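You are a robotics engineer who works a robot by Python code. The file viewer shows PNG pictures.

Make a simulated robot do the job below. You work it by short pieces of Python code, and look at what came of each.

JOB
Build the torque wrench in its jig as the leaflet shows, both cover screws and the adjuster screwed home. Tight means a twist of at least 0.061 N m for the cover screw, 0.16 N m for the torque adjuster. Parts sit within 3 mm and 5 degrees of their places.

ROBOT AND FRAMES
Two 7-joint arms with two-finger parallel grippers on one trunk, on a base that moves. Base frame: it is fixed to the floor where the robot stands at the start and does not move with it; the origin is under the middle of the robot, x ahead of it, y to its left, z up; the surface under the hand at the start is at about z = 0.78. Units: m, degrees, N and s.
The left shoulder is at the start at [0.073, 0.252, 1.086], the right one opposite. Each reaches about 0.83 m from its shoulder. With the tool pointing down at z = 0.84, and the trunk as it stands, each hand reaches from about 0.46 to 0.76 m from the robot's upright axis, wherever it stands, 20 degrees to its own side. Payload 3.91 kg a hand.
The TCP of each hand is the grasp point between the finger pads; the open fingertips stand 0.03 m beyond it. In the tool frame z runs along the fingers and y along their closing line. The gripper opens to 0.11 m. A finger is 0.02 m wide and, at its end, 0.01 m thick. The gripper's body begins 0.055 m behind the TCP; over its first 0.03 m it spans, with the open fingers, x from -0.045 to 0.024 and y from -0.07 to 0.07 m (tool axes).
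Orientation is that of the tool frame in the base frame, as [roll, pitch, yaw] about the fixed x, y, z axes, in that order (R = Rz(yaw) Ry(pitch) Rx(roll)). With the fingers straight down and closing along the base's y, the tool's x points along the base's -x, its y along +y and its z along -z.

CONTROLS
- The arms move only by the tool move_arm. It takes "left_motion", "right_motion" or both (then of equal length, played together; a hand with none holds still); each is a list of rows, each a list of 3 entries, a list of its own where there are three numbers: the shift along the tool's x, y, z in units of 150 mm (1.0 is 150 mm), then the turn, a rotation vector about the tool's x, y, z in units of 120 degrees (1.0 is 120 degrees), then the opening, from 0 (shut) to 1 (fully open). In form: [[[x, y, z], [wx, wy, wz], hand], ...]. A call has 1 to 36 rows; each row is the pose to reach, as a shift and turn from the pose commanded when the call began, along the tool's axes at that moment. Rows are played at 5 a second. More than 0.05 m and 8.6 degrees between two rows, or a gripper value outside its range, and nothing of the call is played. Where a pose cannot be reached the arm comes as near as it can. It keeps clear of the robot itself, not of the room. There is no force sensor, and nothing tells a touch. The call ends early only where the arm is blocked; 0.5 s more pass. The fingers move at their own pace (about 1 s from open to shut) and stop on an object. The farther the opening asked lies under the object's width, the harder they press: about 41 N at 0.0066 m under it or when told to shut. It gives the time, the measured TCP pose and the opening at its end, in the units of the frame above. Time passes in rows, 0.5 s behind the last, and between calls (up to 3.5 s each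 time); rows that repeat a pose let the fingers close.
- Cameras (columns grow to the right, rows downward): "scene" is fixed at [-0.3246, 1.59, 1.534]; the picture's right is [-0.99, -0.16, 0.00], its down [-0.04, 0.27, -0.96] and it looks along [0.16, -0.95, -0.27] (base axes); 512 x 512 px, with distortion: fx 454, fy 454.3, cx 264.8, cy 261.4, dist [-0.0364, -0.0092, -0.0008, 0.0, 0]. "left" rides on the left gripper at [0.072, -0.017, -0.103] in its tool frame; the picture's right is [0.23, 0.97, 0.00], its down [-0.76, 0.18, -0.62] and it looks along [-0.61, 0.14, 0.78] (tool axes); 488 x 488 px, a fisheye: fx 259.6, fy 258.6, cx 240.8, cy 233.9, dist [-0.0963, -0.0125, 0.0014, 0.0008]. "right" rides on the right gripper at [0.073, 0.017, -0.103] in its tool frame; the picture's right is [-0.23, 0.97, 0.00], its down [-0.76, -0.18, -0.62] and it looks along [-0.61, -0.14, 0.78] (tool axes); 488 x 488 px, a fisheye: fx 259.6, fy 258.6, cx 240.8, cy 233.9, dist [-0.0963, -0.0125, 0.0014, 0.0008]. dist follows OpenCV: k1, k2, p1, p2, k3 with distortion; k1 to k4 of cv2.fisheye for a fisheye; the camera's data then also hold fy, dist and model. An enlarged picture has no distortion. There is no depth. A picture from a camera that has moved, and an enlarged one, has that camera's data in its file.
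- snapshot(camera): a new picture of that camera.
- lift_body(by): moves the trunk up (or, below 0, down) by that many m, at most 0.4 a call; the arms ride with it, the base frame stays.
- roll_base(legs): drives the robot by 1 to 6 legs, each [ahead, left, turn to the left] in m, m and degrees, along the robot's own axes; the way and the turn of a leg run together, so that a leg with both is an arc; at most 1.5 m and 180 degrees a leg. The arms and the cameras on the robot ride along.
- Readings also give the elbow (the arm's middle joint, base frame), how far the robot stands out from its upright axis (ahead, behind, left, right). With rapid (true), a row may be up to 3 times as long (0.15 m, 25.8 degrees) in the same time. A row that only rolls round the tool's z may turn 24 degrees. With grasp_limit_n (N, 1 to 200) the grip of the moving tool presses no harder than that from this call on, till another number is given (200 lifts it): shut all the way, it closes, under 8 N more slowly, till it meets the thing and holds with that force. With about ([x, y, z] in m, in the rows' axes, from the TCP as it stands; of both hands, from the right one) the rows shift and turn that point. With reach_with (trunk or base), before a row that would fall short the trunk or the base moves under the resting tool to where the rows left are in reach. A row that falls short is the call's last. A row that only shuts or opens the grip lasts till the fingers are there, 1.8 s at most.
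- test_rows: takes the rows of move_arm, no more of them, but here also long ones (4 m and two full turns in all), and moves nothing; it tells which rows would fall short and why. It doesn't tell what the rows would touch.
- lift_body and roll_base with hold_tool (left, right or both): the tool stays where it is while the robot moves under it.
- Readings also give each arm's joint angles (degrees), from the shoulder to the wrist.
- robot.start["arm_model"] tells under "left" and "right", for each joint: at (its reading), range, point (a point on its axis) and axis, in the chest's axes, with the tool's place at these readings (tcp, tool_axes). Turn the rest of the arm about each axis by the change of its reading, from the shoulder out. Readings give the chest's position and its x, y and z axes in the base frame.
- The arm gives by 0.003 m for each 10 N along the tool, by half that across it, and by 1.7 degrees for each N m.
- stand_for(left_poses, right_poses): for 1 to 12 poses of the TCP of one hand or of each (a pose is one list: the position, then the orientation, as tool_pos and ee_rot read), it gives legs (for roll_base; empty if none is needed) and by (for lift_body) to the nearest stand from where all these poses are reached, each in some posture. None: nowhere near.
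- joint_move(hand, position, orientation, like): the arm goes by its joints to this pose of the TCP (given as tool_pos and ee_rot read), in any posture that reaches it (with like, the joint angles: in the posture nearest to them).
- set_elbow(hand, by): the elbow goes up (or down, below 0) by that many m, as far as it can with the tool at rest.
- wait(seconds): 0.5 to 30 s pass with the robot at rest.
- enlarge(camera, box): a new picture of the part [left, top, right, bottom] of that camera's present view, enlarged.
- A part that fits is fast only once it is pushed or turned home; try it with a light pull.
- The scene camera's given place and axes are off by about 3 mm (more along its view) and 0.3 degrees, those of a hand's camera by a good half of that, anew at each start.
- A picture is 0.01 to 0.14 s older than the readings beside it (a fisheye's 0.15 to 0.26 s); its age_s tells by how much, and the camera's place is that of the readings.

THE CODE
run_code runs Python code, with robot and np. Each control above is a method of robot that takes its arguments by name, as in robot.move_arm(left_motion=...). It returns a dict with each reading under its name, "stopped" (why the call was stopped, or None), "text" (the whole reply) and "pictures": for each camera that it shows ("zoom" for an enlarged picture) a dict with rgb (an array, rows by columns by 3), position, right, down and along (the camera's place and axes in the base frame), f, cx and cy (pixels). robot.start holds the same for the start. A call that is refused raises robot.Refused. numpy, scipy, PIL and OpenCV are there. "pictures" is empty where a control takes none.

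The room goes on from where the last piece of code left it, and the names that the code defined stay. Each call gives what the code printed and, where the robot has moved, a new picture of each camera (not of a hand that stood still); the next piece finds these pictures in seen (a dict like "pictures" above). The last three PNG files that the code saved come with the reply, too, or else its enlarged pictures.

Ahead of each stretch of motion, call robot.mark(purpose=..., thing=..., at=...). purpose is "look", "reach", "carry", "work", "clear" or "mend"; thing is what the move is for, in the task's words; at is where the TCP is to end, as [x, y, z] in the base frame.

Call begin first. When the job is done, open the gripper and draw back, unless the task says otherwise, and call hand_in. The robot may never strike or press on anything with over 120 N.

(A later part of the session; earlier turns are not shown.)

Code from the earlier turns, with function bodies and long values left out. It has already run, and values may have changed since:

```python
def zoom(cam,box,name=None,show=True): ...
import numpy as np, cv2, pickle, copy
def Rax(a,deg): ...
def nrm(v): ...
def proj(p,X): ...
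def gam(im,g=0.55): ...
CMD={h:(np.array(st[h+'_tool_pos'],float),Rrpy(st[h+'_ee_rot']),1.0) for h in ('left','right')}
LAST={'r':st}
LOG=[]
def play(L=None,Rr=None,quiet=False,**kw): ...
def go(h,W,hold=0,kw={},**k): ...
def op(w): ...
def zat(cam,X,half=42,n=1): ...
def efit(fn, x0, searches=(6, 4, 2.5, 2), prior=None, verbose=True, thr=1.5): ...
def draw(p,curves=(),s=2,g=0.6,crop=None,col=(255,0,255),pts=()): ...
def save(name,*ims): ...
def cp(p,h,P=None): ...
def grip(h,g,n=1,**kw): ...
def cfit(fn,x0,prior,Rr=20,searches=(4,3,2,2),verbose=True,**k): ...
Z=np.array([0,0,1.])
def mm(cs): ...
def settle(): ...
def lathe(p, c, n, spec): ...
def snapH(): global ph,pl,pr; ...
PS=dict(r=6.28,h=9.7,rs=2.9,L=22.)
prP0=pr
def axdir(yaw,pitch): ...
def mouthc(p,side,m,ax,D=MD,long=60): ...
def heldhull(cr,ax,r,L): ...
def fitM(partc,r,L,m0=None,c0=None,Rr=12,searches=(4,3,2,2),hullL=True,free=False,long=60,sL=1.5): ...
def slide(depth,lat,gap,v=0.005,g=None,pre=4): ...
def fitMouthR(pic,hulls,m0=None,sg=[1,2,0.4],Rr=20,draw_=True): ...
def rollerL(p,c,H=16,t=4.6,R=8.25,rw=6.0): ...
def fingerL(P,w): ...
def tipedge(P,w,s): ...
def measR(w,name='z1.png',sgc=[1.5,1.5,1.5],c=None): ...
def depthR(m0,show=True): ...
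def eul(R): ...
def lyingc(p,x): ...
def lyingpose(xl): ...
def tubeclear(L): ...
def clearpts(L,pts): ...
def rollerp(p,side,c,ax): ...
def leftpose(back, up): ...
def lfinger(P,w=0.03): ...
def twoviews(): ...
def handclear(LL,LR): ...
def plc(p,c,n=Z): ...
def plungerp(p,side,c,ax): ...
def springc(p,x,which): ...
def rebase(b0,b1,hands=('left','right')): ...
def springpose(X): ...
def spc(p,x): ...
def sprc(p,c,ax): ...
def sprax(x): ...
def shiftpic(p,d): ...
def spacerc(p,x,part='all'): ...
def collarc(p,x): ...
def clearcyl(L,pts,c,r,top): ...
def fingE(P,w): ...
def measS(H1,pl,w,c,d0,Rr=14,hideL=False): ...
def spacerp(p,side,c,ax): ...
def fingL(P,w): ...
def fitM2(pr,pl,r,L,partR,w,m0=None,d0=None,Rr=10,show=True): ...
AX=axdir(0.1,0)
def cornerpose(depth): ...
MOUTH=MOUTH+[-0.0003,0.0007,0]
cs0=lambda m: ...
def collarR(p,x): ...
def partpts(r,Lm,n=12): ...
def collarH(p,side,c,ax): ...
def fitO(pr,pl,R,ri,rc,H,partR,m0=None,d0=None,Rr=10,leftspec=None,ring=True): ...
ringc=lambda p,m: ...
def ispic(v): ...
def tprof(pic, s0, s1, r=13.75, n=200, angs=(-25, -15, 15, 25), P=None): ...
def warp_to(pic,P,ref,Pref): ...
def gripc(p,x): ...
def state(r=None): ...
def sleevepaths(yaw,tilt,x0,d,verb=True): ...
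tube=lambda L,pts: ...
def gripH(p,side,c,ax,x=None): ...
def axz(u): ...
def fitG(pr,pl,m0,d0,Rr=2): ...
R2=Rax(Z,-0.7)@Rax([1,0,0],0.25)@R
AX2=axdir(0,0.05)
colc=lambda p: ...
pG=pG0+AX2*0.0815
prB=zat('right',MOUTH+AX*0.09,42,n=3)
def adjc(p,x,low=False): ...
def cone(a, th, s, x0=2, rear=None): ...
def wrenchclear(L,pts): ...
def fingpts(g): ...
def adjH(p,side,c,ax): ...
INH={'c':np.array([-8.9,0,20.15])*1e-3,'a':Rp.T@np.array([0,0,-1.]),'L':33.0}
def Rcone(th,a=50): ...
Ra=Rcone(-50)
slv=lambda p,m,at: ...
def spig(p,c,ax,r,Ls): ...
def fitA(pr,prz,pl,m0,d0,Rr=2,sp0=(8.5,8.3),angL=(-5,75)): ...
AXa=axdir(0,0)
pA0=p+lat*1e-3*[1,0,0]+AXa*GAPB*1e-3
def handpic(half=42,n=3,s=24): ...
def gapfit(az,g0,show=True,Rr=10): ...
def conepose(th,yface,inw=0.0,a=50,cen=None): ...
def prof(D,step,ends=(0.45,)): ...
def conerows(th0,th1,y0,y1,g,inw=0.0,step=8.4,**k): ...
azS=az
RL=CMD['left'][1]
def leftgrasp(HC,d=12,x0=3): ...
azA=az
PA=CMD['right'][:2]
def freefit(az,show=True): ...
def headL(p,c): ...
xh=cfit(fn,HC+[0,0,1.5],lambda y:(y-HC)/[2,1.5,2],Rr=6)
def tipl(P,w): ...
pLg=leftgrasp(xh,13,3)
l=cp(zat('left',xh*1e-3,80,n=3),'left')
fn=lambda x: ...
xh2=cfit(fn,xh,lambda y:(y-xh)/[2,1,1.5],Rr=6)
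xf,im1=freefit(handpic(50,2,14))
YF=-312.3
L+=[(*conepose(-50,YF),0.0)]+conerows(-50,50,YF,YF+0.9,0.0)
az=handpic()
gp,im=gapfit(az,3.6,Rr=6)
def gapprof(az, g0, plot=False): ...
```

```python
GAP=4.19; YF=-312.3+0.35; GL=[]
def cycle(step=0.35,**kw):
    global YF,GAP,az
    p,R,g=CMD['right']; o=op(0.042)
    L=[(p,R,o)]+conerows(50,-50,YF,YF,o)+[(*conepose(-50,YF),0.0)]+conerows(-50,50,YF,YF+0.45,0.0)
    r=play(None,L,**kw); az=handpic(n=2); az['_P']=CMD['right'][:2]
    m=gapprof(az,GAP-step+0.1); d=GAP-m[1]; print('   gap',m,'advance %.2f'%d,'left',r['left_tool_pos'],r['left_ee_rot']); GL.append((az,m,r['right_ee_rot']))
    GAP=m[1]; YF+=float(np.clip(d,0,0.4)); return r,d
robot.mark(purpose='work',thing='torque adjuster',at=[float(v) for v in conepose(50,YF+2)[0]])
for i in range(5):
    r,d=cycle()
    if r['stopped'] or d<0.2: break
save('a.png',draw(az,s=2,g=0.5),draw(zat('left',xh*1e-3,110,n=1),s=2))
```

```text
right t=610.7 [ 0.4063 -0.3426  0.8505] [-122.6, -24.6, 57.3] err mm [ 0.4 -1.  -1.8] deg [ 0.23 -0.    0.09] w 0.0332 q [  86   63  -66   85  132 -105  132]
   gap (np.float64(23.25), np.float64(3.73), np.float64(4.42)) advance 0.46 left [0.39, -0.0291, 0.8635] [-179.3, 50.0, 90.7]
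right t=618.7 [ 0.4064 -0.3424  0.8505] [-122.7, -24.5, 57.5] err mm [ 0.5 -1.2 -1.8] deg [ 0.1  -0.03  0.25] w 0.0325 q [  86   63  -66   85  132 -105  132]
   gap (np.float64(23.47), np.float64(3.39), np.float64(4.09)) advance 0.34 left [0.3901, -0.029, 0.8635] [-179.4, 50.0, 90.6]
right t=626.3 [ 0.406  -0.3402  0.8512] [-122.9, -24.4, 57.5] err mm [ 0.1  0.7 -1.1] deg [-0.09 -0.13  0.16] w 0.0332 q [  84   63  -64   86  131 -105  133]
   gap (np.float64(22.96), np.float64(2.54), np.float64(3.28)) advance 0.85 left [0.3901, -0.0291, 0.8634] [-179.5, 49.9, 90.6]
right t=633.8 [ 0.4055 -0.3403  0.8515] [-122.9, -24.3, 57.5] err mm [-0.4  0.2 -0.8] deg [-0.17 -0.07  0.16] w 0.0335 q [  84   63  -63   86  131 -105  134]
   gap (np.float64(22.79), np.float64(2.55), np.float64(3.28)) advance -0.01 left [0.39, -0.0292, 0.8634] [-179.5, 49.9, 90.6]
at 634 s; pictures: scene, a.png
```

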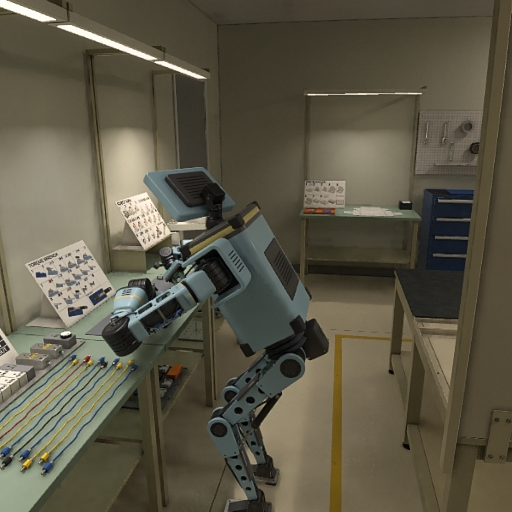

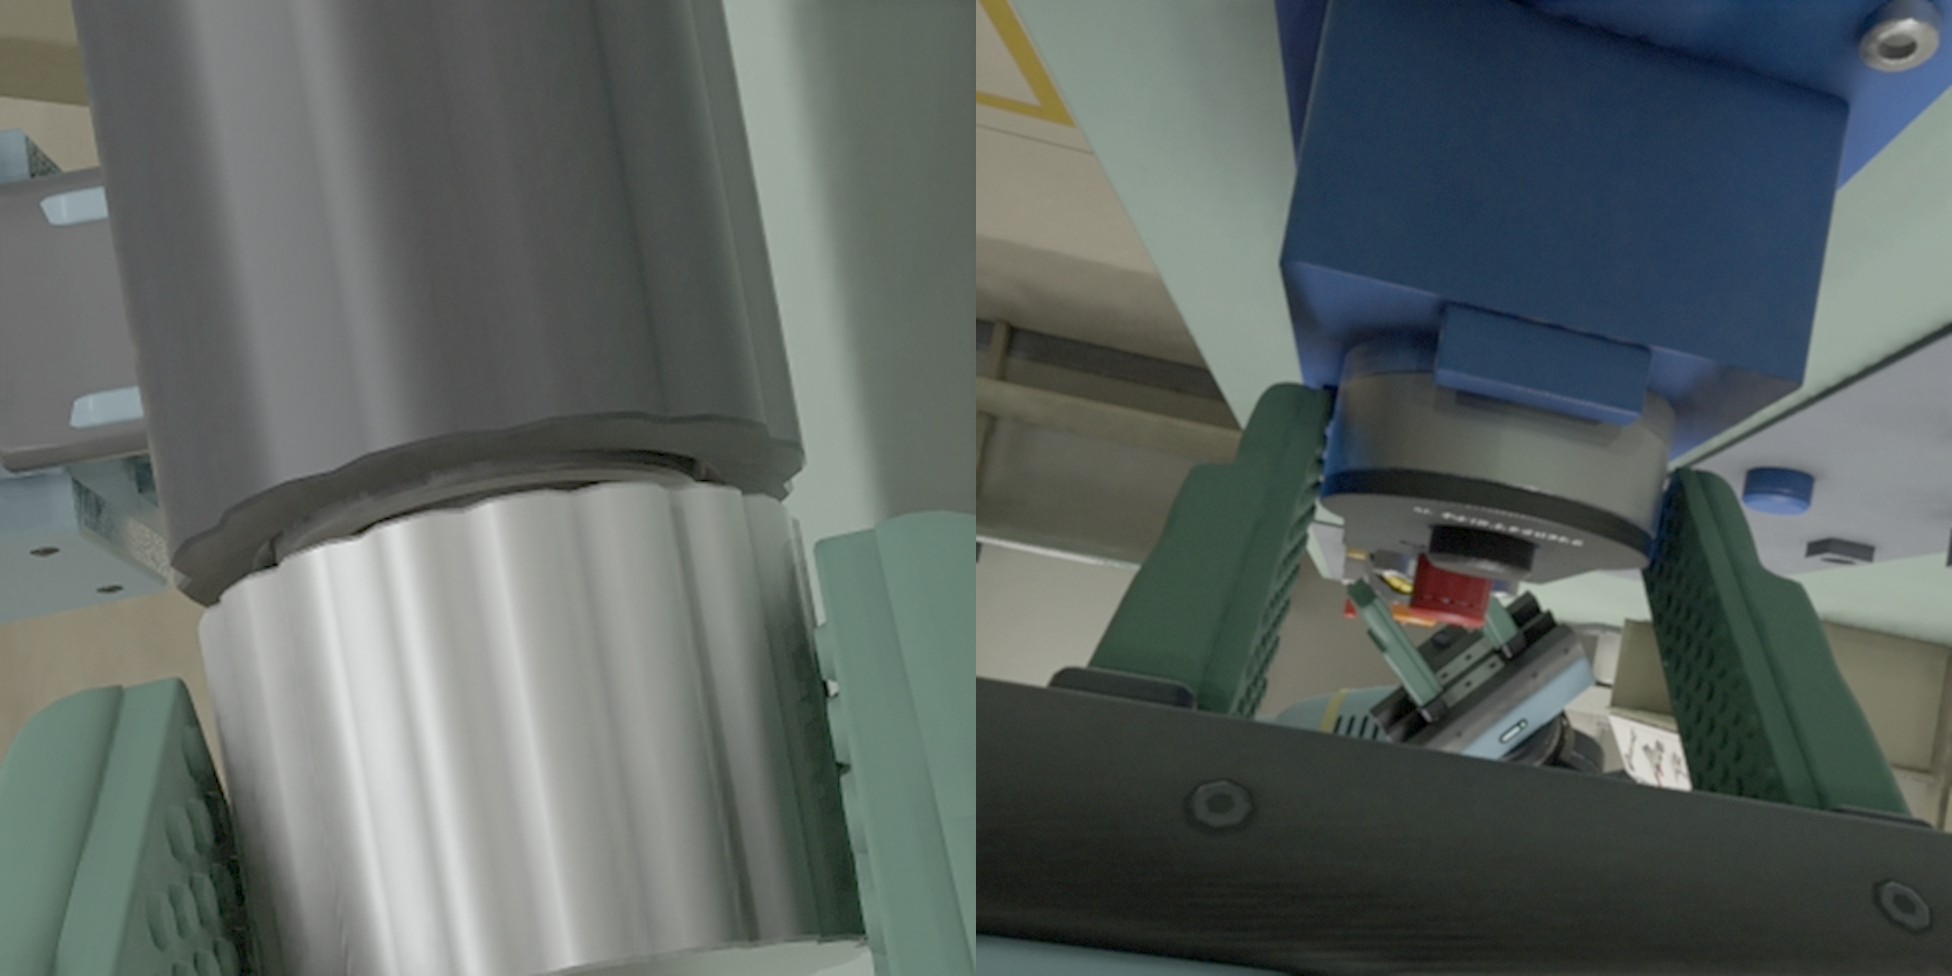

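```python
def unwrap(az,r=16.6,s=(15,34),an=(-60,60),k=20):
    P=az['_P']; c0=(P[0]+P[1]@INH['c'])*1000; ax=P[1]@INH['a']; v=az['position']*1000-c0; up=nrm(v-ax*(v@ax)); sd=np.cross(ax,up)
    S,A=np.meshgrid(np.arange(s[1],s[0],-1/k),np.radians(np.arange(an[0],an[1],0.25)),indexing='ij')
    X=c0+S[...,None]*ax+r*(np.cos(A)[...,None]*up+np.sin(A)[...,None]*sd); uv=proj(az,X*1e-3).astype(np.float32)
    return gam(cv2.remap(az['rgb'],uv[...,0],uv[...,1],cv2.INTER_CUBIC),0.45)
save('a.png',*[unwrap(g_[0]) for g_ in GL])
save('z1.png',*[gam(cv2.resize(g_[0]['rgb'][140:340,60:430],None,fx=2.6,fy=2.6,interpolation=cv2.INTER_CUBIC),0.4) for g_ in GL[1:3]])
for e in LOG[-6:]: print(e['clock'],e['right_tool_pos'],e['right_ee_rot'],e['right_gripper_width'],e['left_tool_pos'],e['left_ee_rot'])
```

```text
598.8 [0.3749, -0.3421, 0.8521] [122.9, -24.4, 122.6] 0.0431 [0.3903, -0.029, 0.8634] [-179.4, 49.7, 90.4]
603.2 [0.4062, -0.3427, 0.8509] [-122.6, -24.2, 57.6] 0.0337 [0.3902, -0.029, 0.8635] [-179.5, 49.9, 90.7]
610.7 [0.4063, -0.3426, 0.8505] [-122.6, -24.6, 57.3] 0.0332 [0.39, -0.0291, 0.8635] [-179.3, 50.0, 90.7]
618.7 [0.4064, -0.3424, 0.8505] [-122.7, -24.5, 57.5] 0.0325 [0.3901, -0.029, 0.8635] [-179.4, 50.0, 90.6]
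626.3 [0.406, -0.3402, 0.8512] [-122.9, -24.4, 57.5] 0.0332 [0.3901, -0.0291, 0.8634] [-179.5, 49.9, 90.6]
633.8 [0.4055, -0.3403, 0.8515] [-122.9, -24.3, 57.5] 0.0335 [0.39, -0.0292, 0.8634] [-179.5, 49.9, 90.6]
at 634 s; pictures: a.png, z1.png
```

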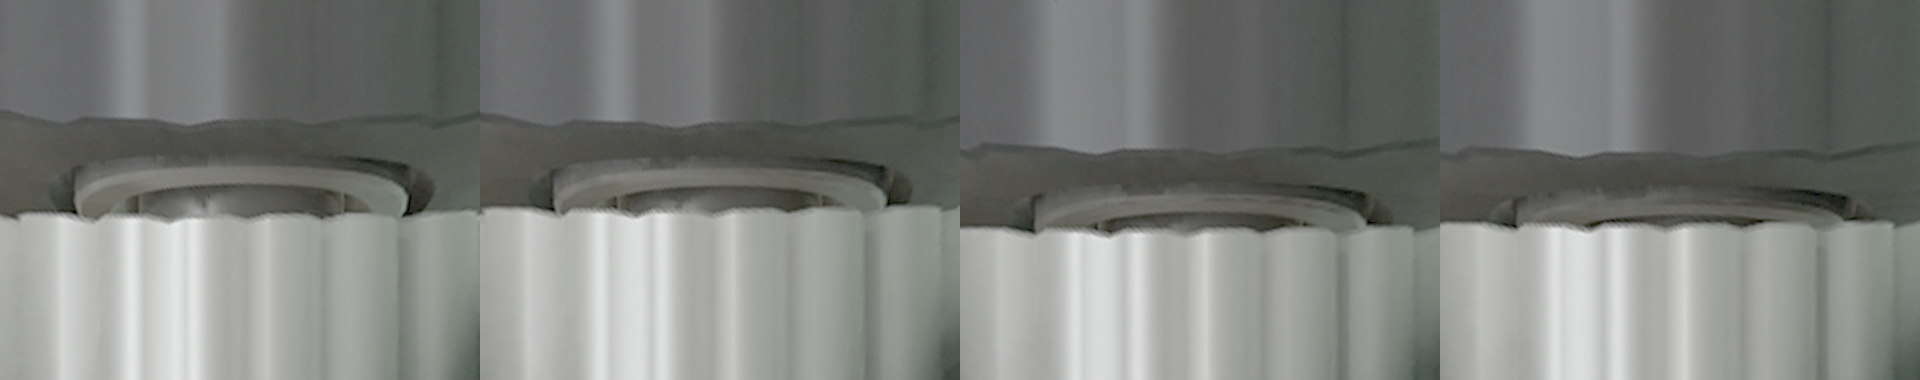

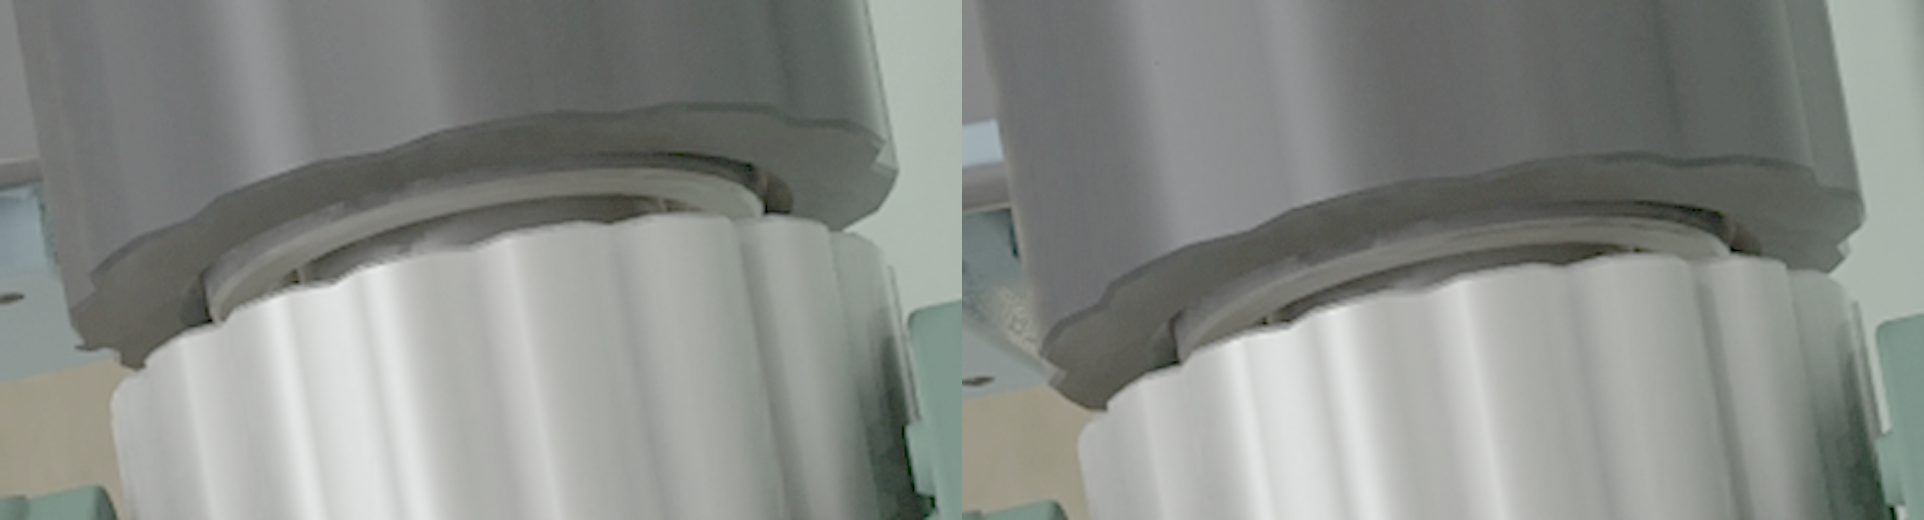

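```python
z1=cp(zat('right',MOUTH+AX*0.10,42,n=3),'right'); z2=cp(zat('right',MOUTH+AX*0.17,42,n=3),'right'); z3=cp(zat('left',MOUTH+AX*0.17,42,n=3),'left')
save('a.png',draw(z1,s=2,g=0.5),draw(z2,s=2,g=0.5)); save('z1.png',draw(z3,s=2,g=0.5))
azS2=dict(azS); save('z2.png',*[unwrap(q_,r=17.5,s=(22,34)) for q_ in (azA,GL[0][0],GL[1][0],GL[2][0])])
```

```text
at 634 s; pictures: a.png, z1.png, z2.png
```

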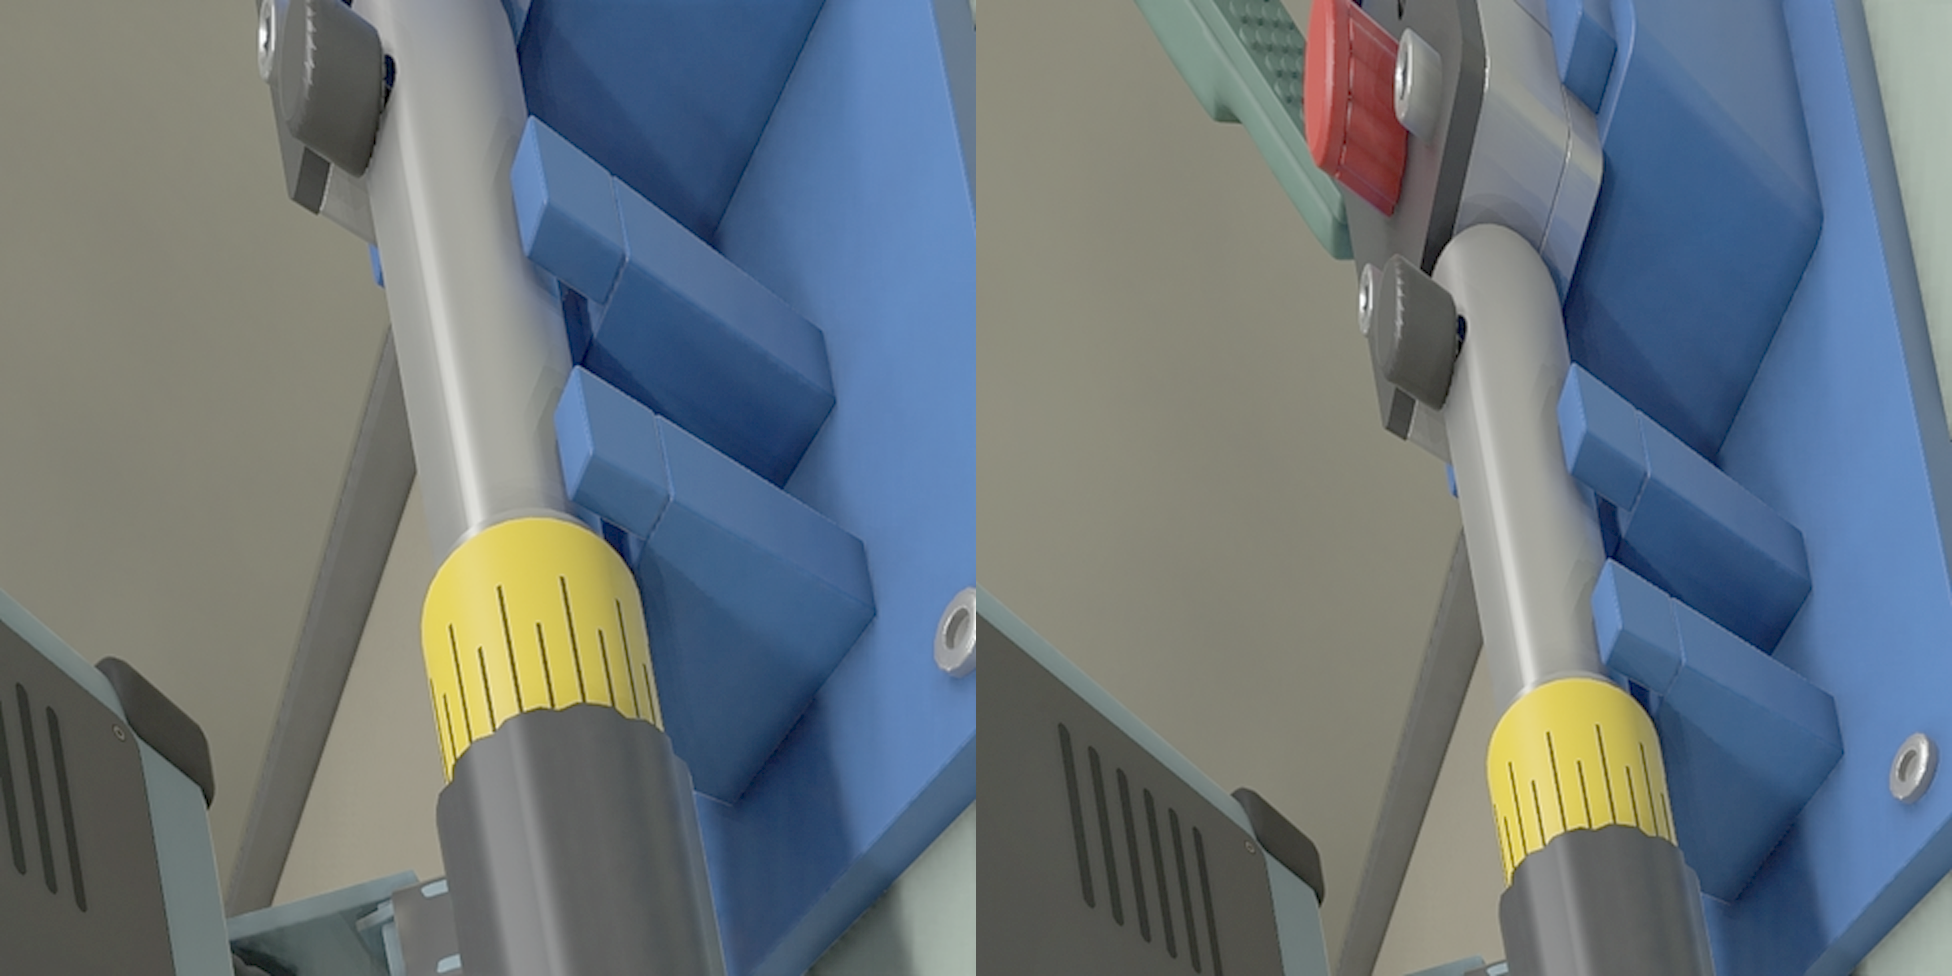

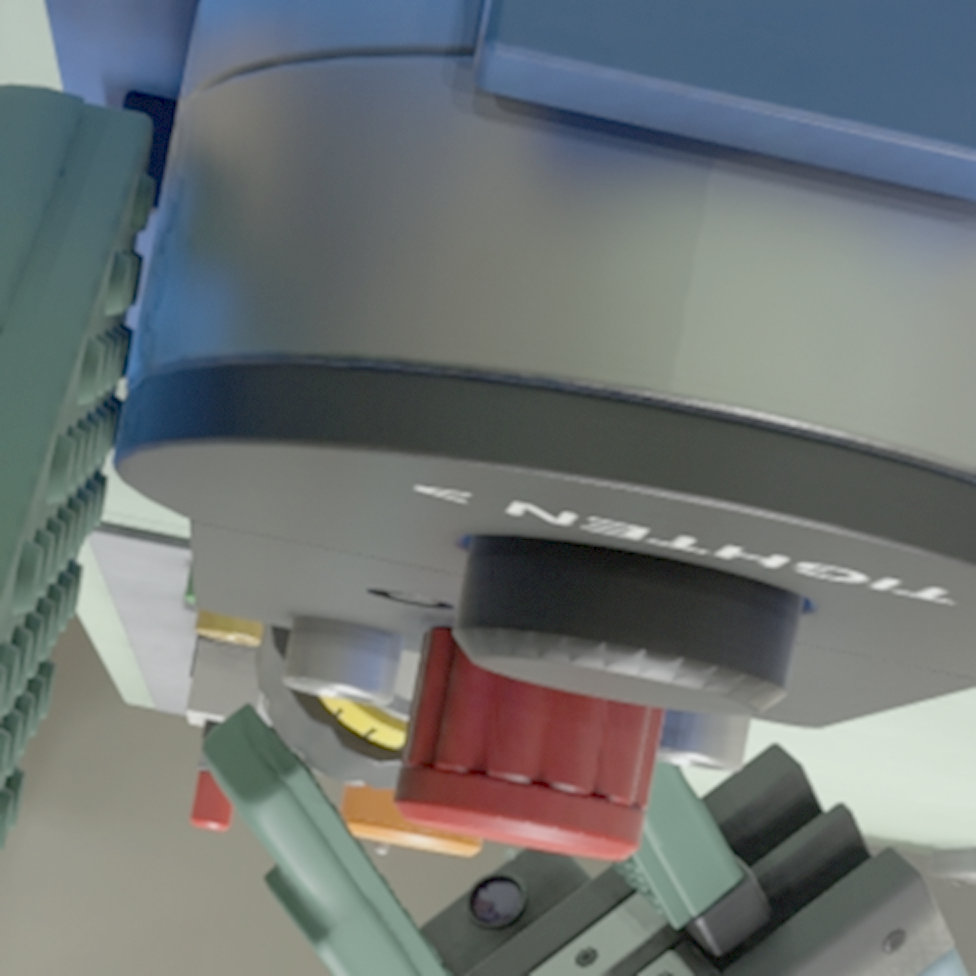

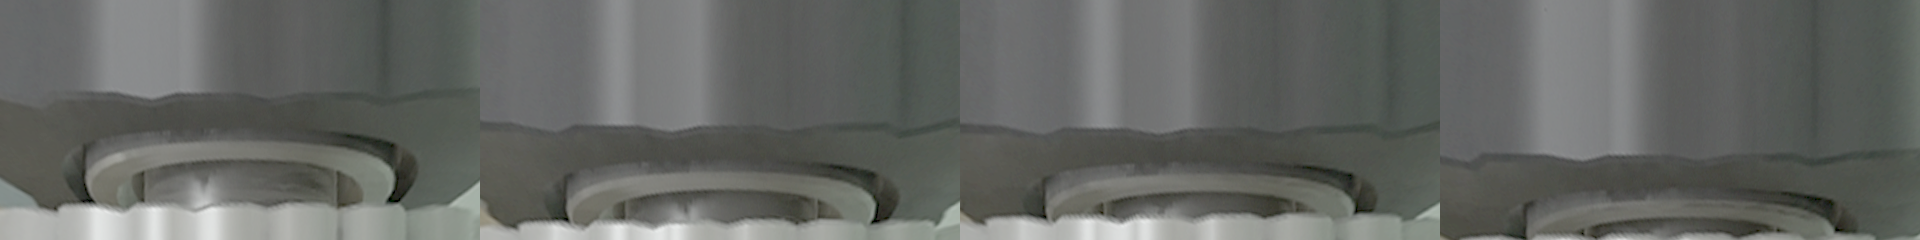

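```python
def unw(p,cen,r,ys,an=(-70,110),k=8):
    S,A=np.meshgrid(np.arange(ys[1],ys[0],-1/k),np.radians(np.arange(an[0],an[1],0.2)),indexing='ij')
    X=np.stack([cen[0]+r*np.sin(A),S,cen[1]+r*np.cos(A)],-1); uv=proj(p,X*1e-3).astype(np.float32)
    return gam(cv2.remap(p['rgb'],uv[...,0],uv[...,1],cv2.INTER_CUBIC),0.5)
pOld=cp(prB,'right',(pG-AX2*0.0001,R2))
def colfit(p,c0):
    fn=lambda x:[(p,lathe(p,x,-AX,[('near',26,15.4,70),('sil',4,15.46,25)]))]
    return cfit(fn,c0,lambda y:(y-c0)/2,Rr=14,verbose=False)
ims=[]
for p in (pOld,z1):
    c=colfit(p,np.array([390.6,-226.5,839.])); print(c.round(2)); ims.append(unw(p,c[[0,2]],15.46,(c[1]-8,c[1]+30)))
save('a.png',np.vstack(ims))
```

```text
[ 391.47 -227.05  839.1 ]
[ 390.13 -227.82  839.  ]
at 634 s; pictures: a.png
```

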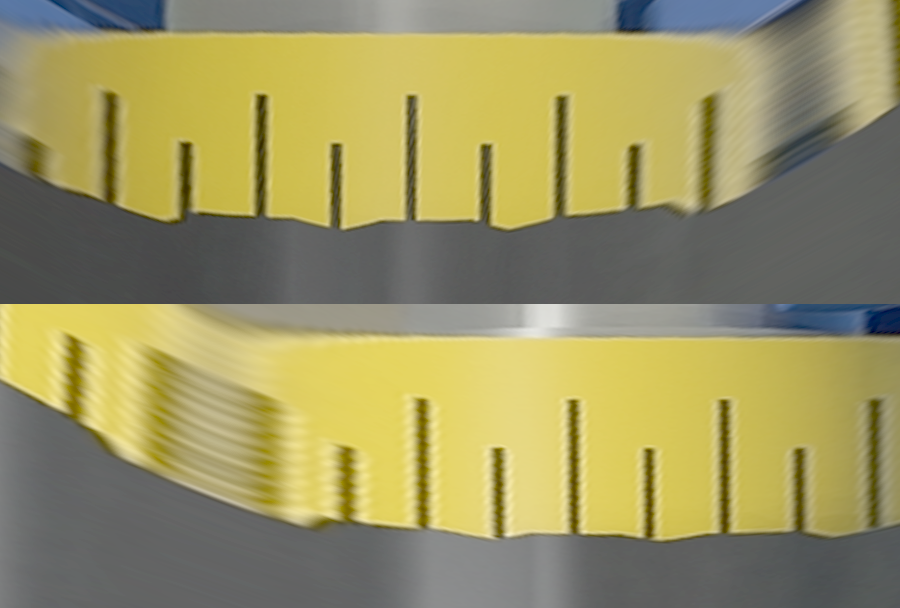

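```python
PINX=np.array([0.3905,-0.133,0.851])
zp=cp(zat('right',PINX,41,n=6),'right')
def crop(p,X,h,s,g=0.5): return draw(p,s=s,g=g,crop=(X,h))
save('a.png',crop(zp,PINX,80,6),crop(pOld,PINX,80,6))
cands=[k for k,v in globals().items() if ispic(v)]
res=[]
for k in cands:
    p=globals()[k]
    try:
        uv=proj(p,PINX); d=(PINX-p['position'])@p['along']; W=p['rgb'].shape[0]
        if d>0 and 20<uv[0]<W-20 and 20<uv[1]<W-20: res.append((k,round(p['f']/d/1000,1),(p['position']-PINX).round(2).tolist()))
    except Exception as e: pass
print(res)
```

```text
[('b', np.float64(3.1), [-0.04, 0.44, 0.1]), ('jl1', np.float64(2.8), [-0.03, 0.06, 0.3]), ('jr0', np.float64(0.7), [-0.11, -0.26, 0.4]), ('jr1', np.float64(1.8), [-0.11, -0.26, 0.4]), ('LP', np.float64(3.3), [0.02, 0.31, 0.15]), ('pl', np.float64(3.2), [-0.04, 0.44, 0.1]), ('l', np.float64(3.0), [-0.02, 0.23, 0.02]), ('Lh', np.float64(3.5), [0.01, 0.31, 0.15]), ('pll', np.float64(3.0), [0.02, 0.32, 0.14]), ('Lh2', np.float64(3.5), [0.02, 0.32, 0.14]), ('sc_', np.float64(0.2), [-0.72, 1.72, 0.68]), ('sl', np.float64(0.9), [0.01, 0.31, 0.15]), ('plB0', np.float64(4.6), [0.01, 0.31, 0.15]), ('pl2', np.float64(2.5), [0.02, 0.31, 0.15]), ('prw', np.float64(6.4), [-0.08, 0.04, 0.14]), ('prw2', np.float64(6.4), [-0.09, 0.04, 0.14]), ('plK0', np.float64(4.7), [0.01, 0.31, 0.15]), ('plK1', np.float64(4.7), [0.02, 0.31, 0.15]), ('ph', np.float64(15.4), [0.02, -0.01, 0.11]), ('plP0', np.float64(4.3), [0.01, 0.31, 0.15]), ('prP0', np.float64(7.0), [-0.02, -0.07, 0.14]), ('plP1', np.float64(4.3), [0.01, 0.31, 0.15]), ('pl0', np.float64(3.2), [-0.04, 0.44, 0.1]), ('pl1', np.float64(4.8), [0.01, 0.31, 0.15]), ('mouthL', np.float64(2.7), [0.02, 0.31, 0.14]), ('sr', np.float64(1.0), [0.02, -0.29, 0.08]), ('z1', np.float64(3.7), [0.12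, -0.22, 0.07]), ('z2', np.float64(2.9), [0.12, -0.22, 0.07]), ('z3', np.float64(6.2), [-0.02, 0.23, 0.02]), ('zb', np.float64(3.3), [0.01, 0.31, 0.15]), ('sc0', np.float64(0.2), [-0.72, 1.72, 0.68]), ('zs', np.float64(1.4), [-0.72, 1.72, 0.68]), ('l0', np.float64(3.2), [-0.04, 0.44, 0.1]), ('l_0', np.float64(3.2), [-0.04, 0.44, 0.1]), ('plS', np.float64(3.2), [-0.04, 0.44, 0.1]), ('plH0', np.float64(1.9), [-0.02, 0.23, 0.03]), ('zp', np.float64(2.7), [0.12, -0.22, 0.07])]
at 634 s; pictures: a.png
```

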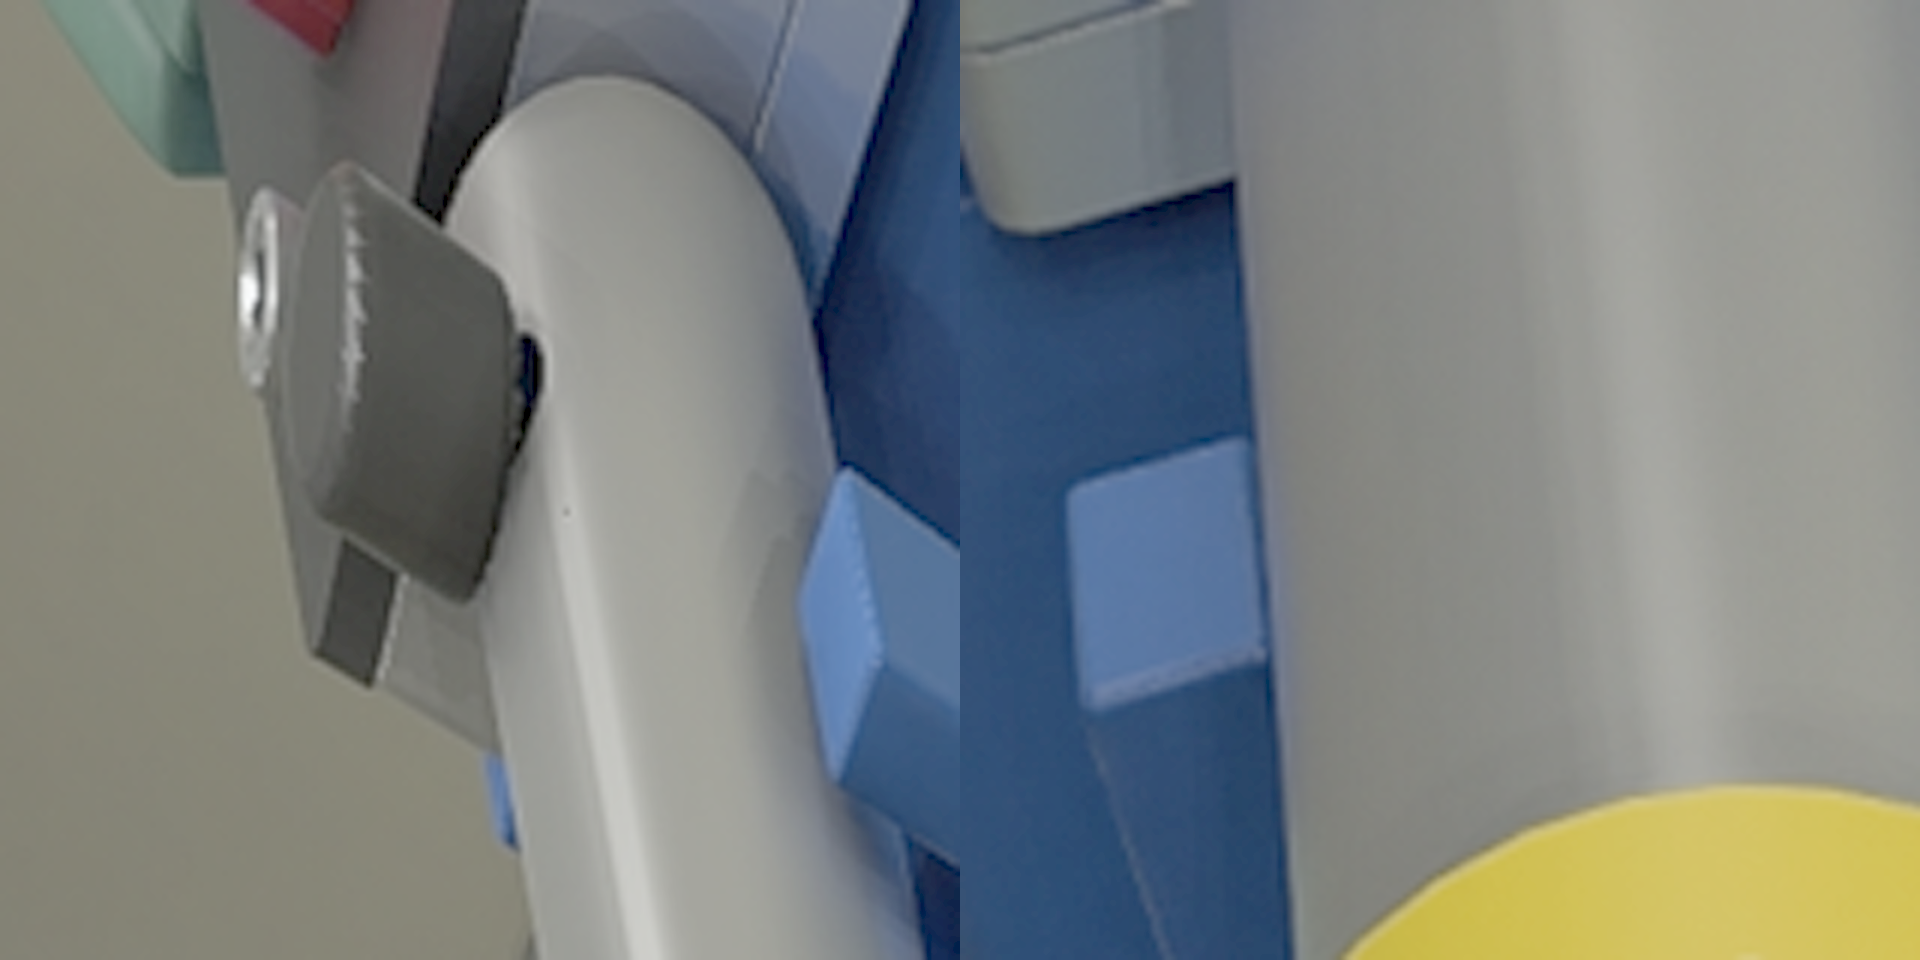

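```python
for k in ('PD','TD','PN','PIN'):
    if k in globals(): print(k,globals()[k])
save('a.png',draw(ph,s=2,g=0.5),draw(prP0,s=2,g=0.5))
```

```text
PD {'R': np.float64(5.751129519573696), 'rh': np.float64(3.5923635475072633), 'L': 10.8, 'tw': np.float64(0.6856027488734486), 'bw': np.float64(3.2277939307937267), 'bu': 4.8, 'H': np.float64(13.764474765909837)}
TD {'R': np.float64(11.92591984527042), 'uh': 15.2, 'rh': 3.38, 'r1': np.float64(79.69981277525153), 'r2': np.float64(82.49030756943647), 'Rr': np.float64(13.75121790578329), 'L': np.float64(190.05826603247513), 'Rc': 10.0, 'Ri': np.float64(8.678312026612703)}
at 634 s; pictures: a.png
```

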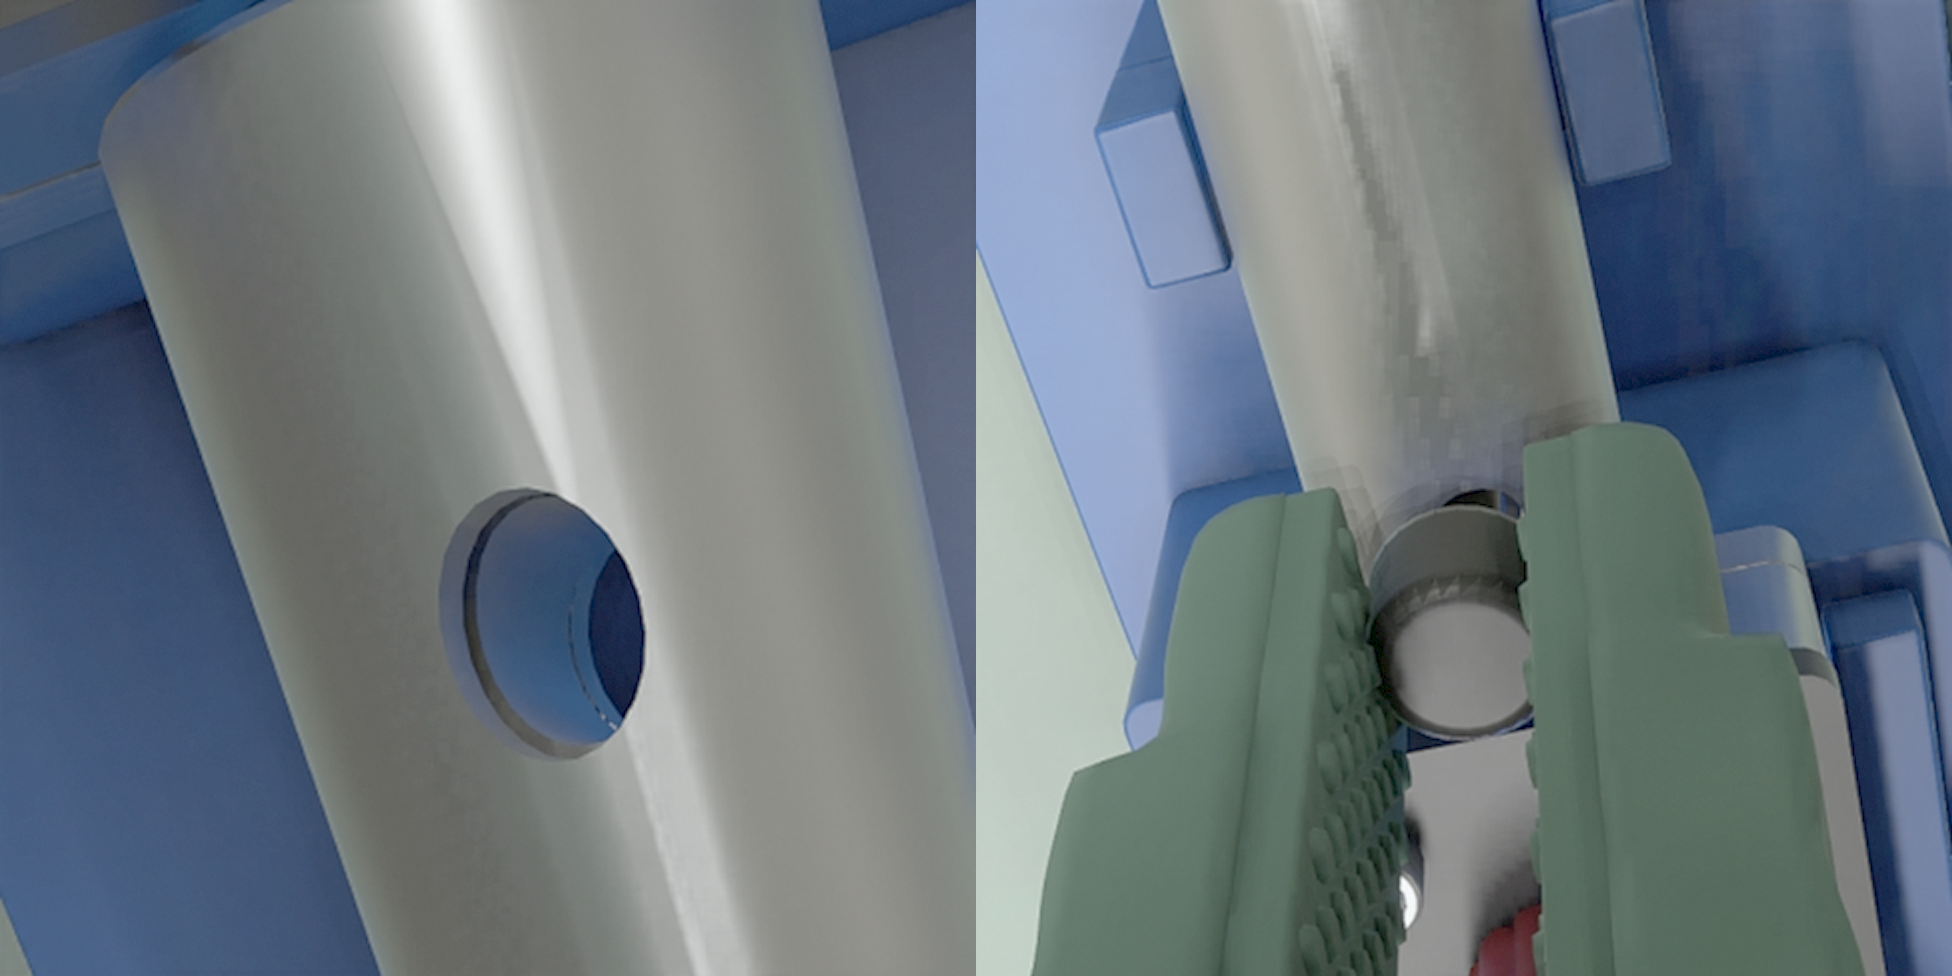

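```python
print(PS)
c0=np.array([390.3,-227.8+26+2.8+64.5,839.0])   # tube axis under the pin
def tubepin(p,x):
    c=x[:3]; top=c+[0,0,11.93+x[3]+PS['h']]
    return lathe(p,c+[0,15.2,0],AX,[('sil',30,11.93,70),('near',0.2,11.8,70)])+lathe(p,top,Z,[('far',0.4,5.3,70),('sil',2,PS['r'],PS['h']-0.5),('near',PS['h'],PS['r'],70)])
pz=z1
zq=cp(zoom('right',[150,0,232,82]),'right') if False else zp
x0=np.r_[c0,0.2]
fn=lambda x:[(zq,tubepin(zq,x))]
x=cfit(fn,x0,lambda y:(y-x0)/[1,1.5,1,0.6],Rr=6)
def hole(c,phi):
    t=np.linspace(0,2*np.pi,40,endpoint=False); h=np.stack([3.38*np.cos(t),3.38*np.sin(t),np.sqrt(11.93**2-(3.38*np.cos(t))**2)],1); return mm([c+h@Rax([0,1,0],phi).T])
save('a.png',*[draw(zq,hole(x[:3],ph_)+(tubepin(zq,x) if ph_==0 else []),s=6,g=0.5,crop=(PINX,54)) for ph_ in (0,15,30)])
```

```text
{'r': 6.28, 'h': 9.7, 'rs': 2.65, 'L': 22.0, 'vis': np.float64(15.966468605361342)}
shifts [array([-1., -6.])]
fit [ 390.86 -133.38  839.67   -0.16] 
 sd [0.51 1.02 0.33 0.22] medres 0.13
at 634 s; pictures: a.png
```

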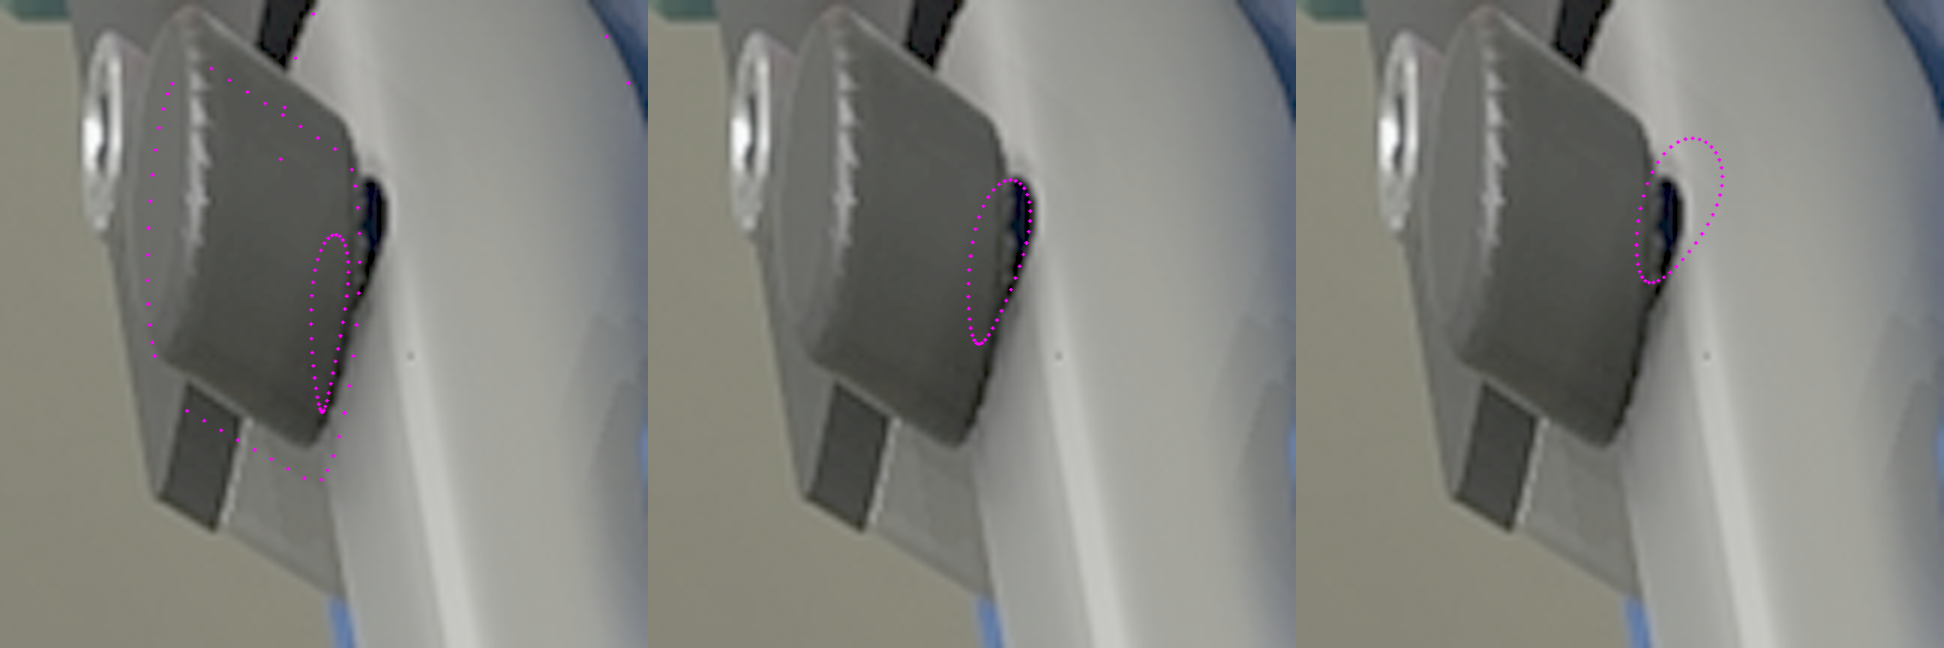

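```python
c=robot.snapshot(camera='right')['pictures']['right']; uv=proj(c,PINX); print(uv)
u=int(uv[0]); 
def zn(cam,box,n):
    ps=[zoom(cam,box) for _ in range(n)]; p=ps[0]; p['rgb']=np.mean([q['rgb'] for q in ps],0).round().astype(np.uint8); return p
zq=cp(zn('right',[u-18,0,u+28,46],6),'right')
save('a.png',draw(zq,s=2,g=0.5),draw(zq,tubepin(zq,x),s=2,g=0.5))
```

```text
[195.4612  12.8114]
at 634 s; pictures: a.png
```

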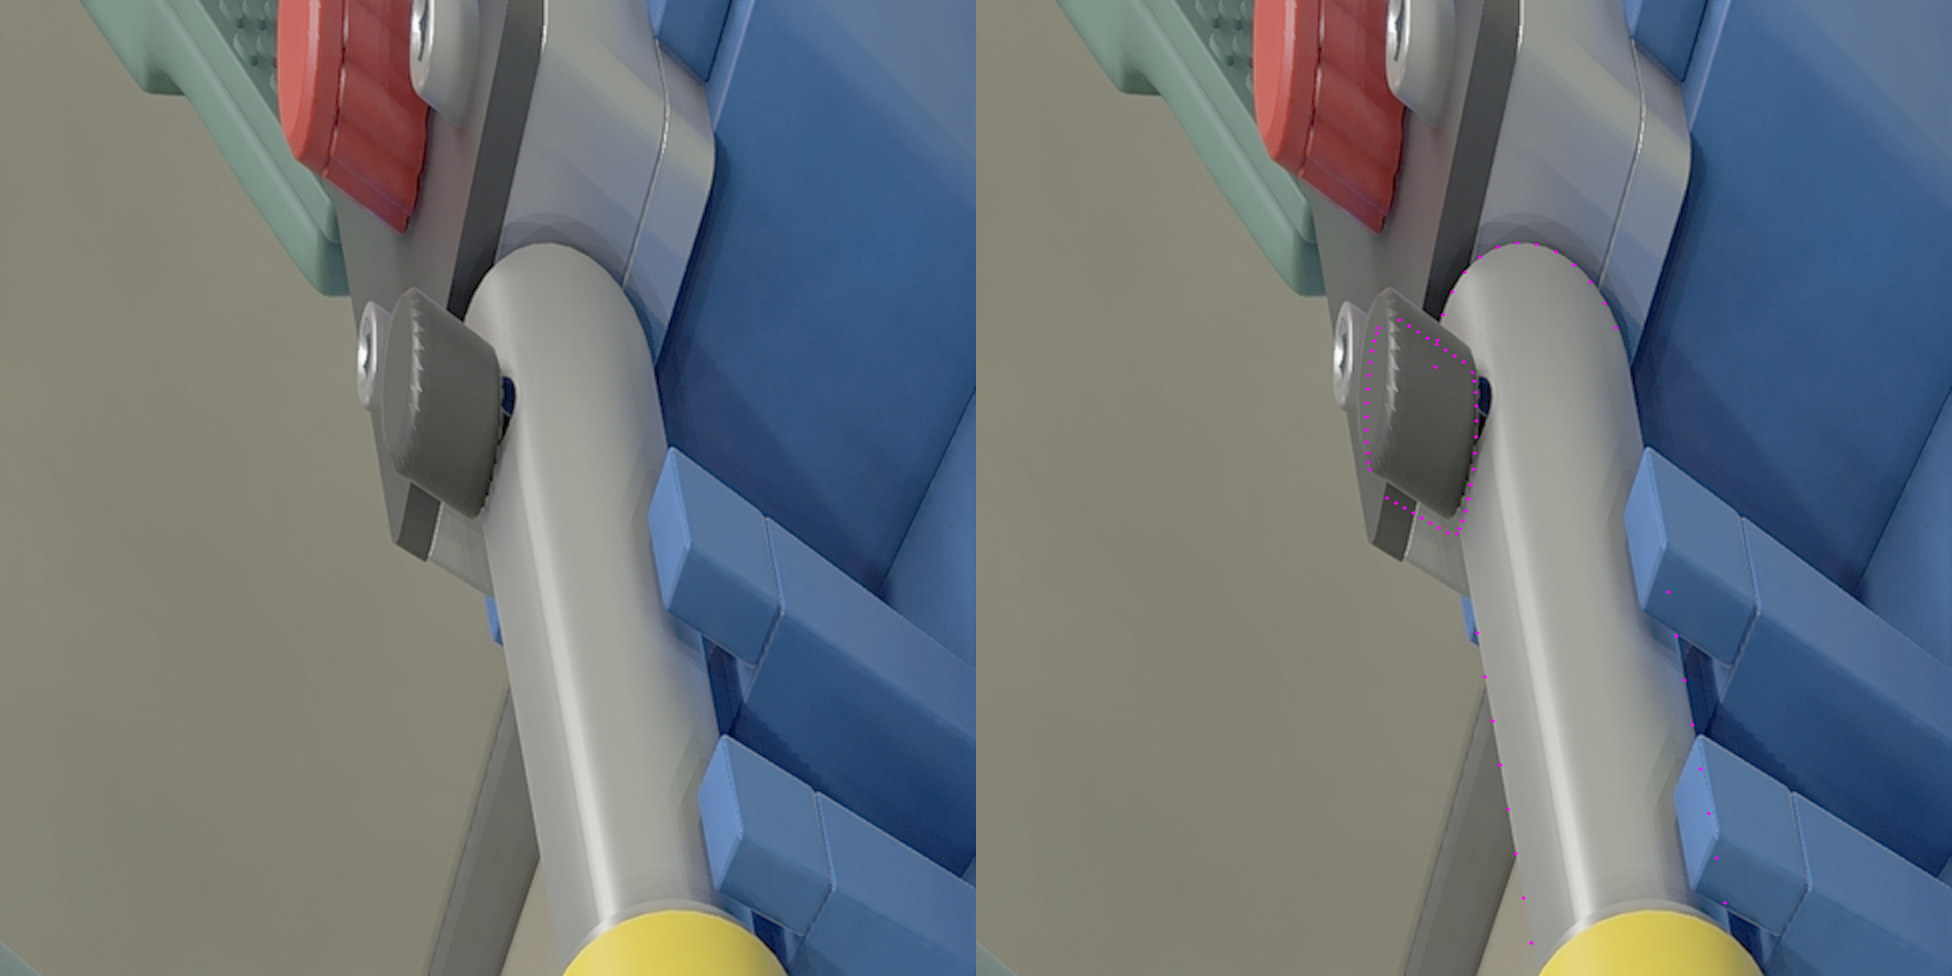

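```python
def model(p,x):
    c=x[:3]; Rp_=Rax([0,1,0],x[4]); n=Rp_@Z; top=c+[x[5],x[6],0]+n*(11.93+x[3]+PS['h'])
    Rh=Rax([0,1,0],x[7])
    t=np.radians(np.linspace(-55,45,14)); h=np.stack([3.38*np.cos(t),3.38*np.sin(t),np.sqrt(11.93**2-(3.38*np.cos(t))**2)],1)
    cs=lathe(p,c+[0,15.2,0],AX,[('near',0.2,11.8,70)])+lathe(p,c+[0,15.2,0],AX,[('sil',25,11.93,70)])[x_side:x_side+1]+lathe(p,top,n,[('far',0.2,5.2,60),('sil',2,PS['r'],PS['h']-0.5),('near',PS['h'],PS['r']-0.1,70)])+mm([c+h@Rh.T])
    # head: rear edge of the cover, top and bottom
    Rk=Rax([0,1,0],x[8]); yh=c[1]+15.2+x[9]
    for z_ in (13.5+x[10],9.7+x[10]): cs+=mm([np.array([c[0],yh,c[2]])+np.array([[x_,0,z_] for x_ in list(np.linspace(10,20,8))+list(np.linspace(-21,-16,5))])@Rk.T])
    return cs
for x_side in (0,1):
    cs=lathe(zq,x[:3]+[0,15.2,0],AX,[('sil',25,11.93,70)]); print(proj(zq,cs[x_side]).mean(0)*2)
x_side=int(np.argmin([proj(zq,c_).mean(0)[0] for c_ in cs]))
x0=np.r_[x[:3],0.2,8,0,0,12,0,0.3,0]
fn=lambda x:[(zq,model(zq,x))]
xm=efit(fn,x0,searches=(9,6,4,2,2),prior=lambda y:(y-x0)/[1,1.5,1,0.8,10,0.3,0.5,10,3,0.5,0.7])
save('a.png',draw(zq,model(zq,x0),s=4,g=0.5,crop=(PINX,120)),draw(zq,model(zq,xm),s=4,g=0.5,crop=(PINX,120)))
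```

```text
[523.8696 767.1981]
[716.1821 726.7379]
fit [ 391.77 -135.22  840.14    0.53    5.7     0.07   -0.04   16.93    2.37    0.32    0.38] 
 sd [0.49 0.97 0.31 0.18 0.98 0.26 0.43 0.53 0.2  0.49 0.18] medres 0.10
at 634 s; pictures: a.png
```

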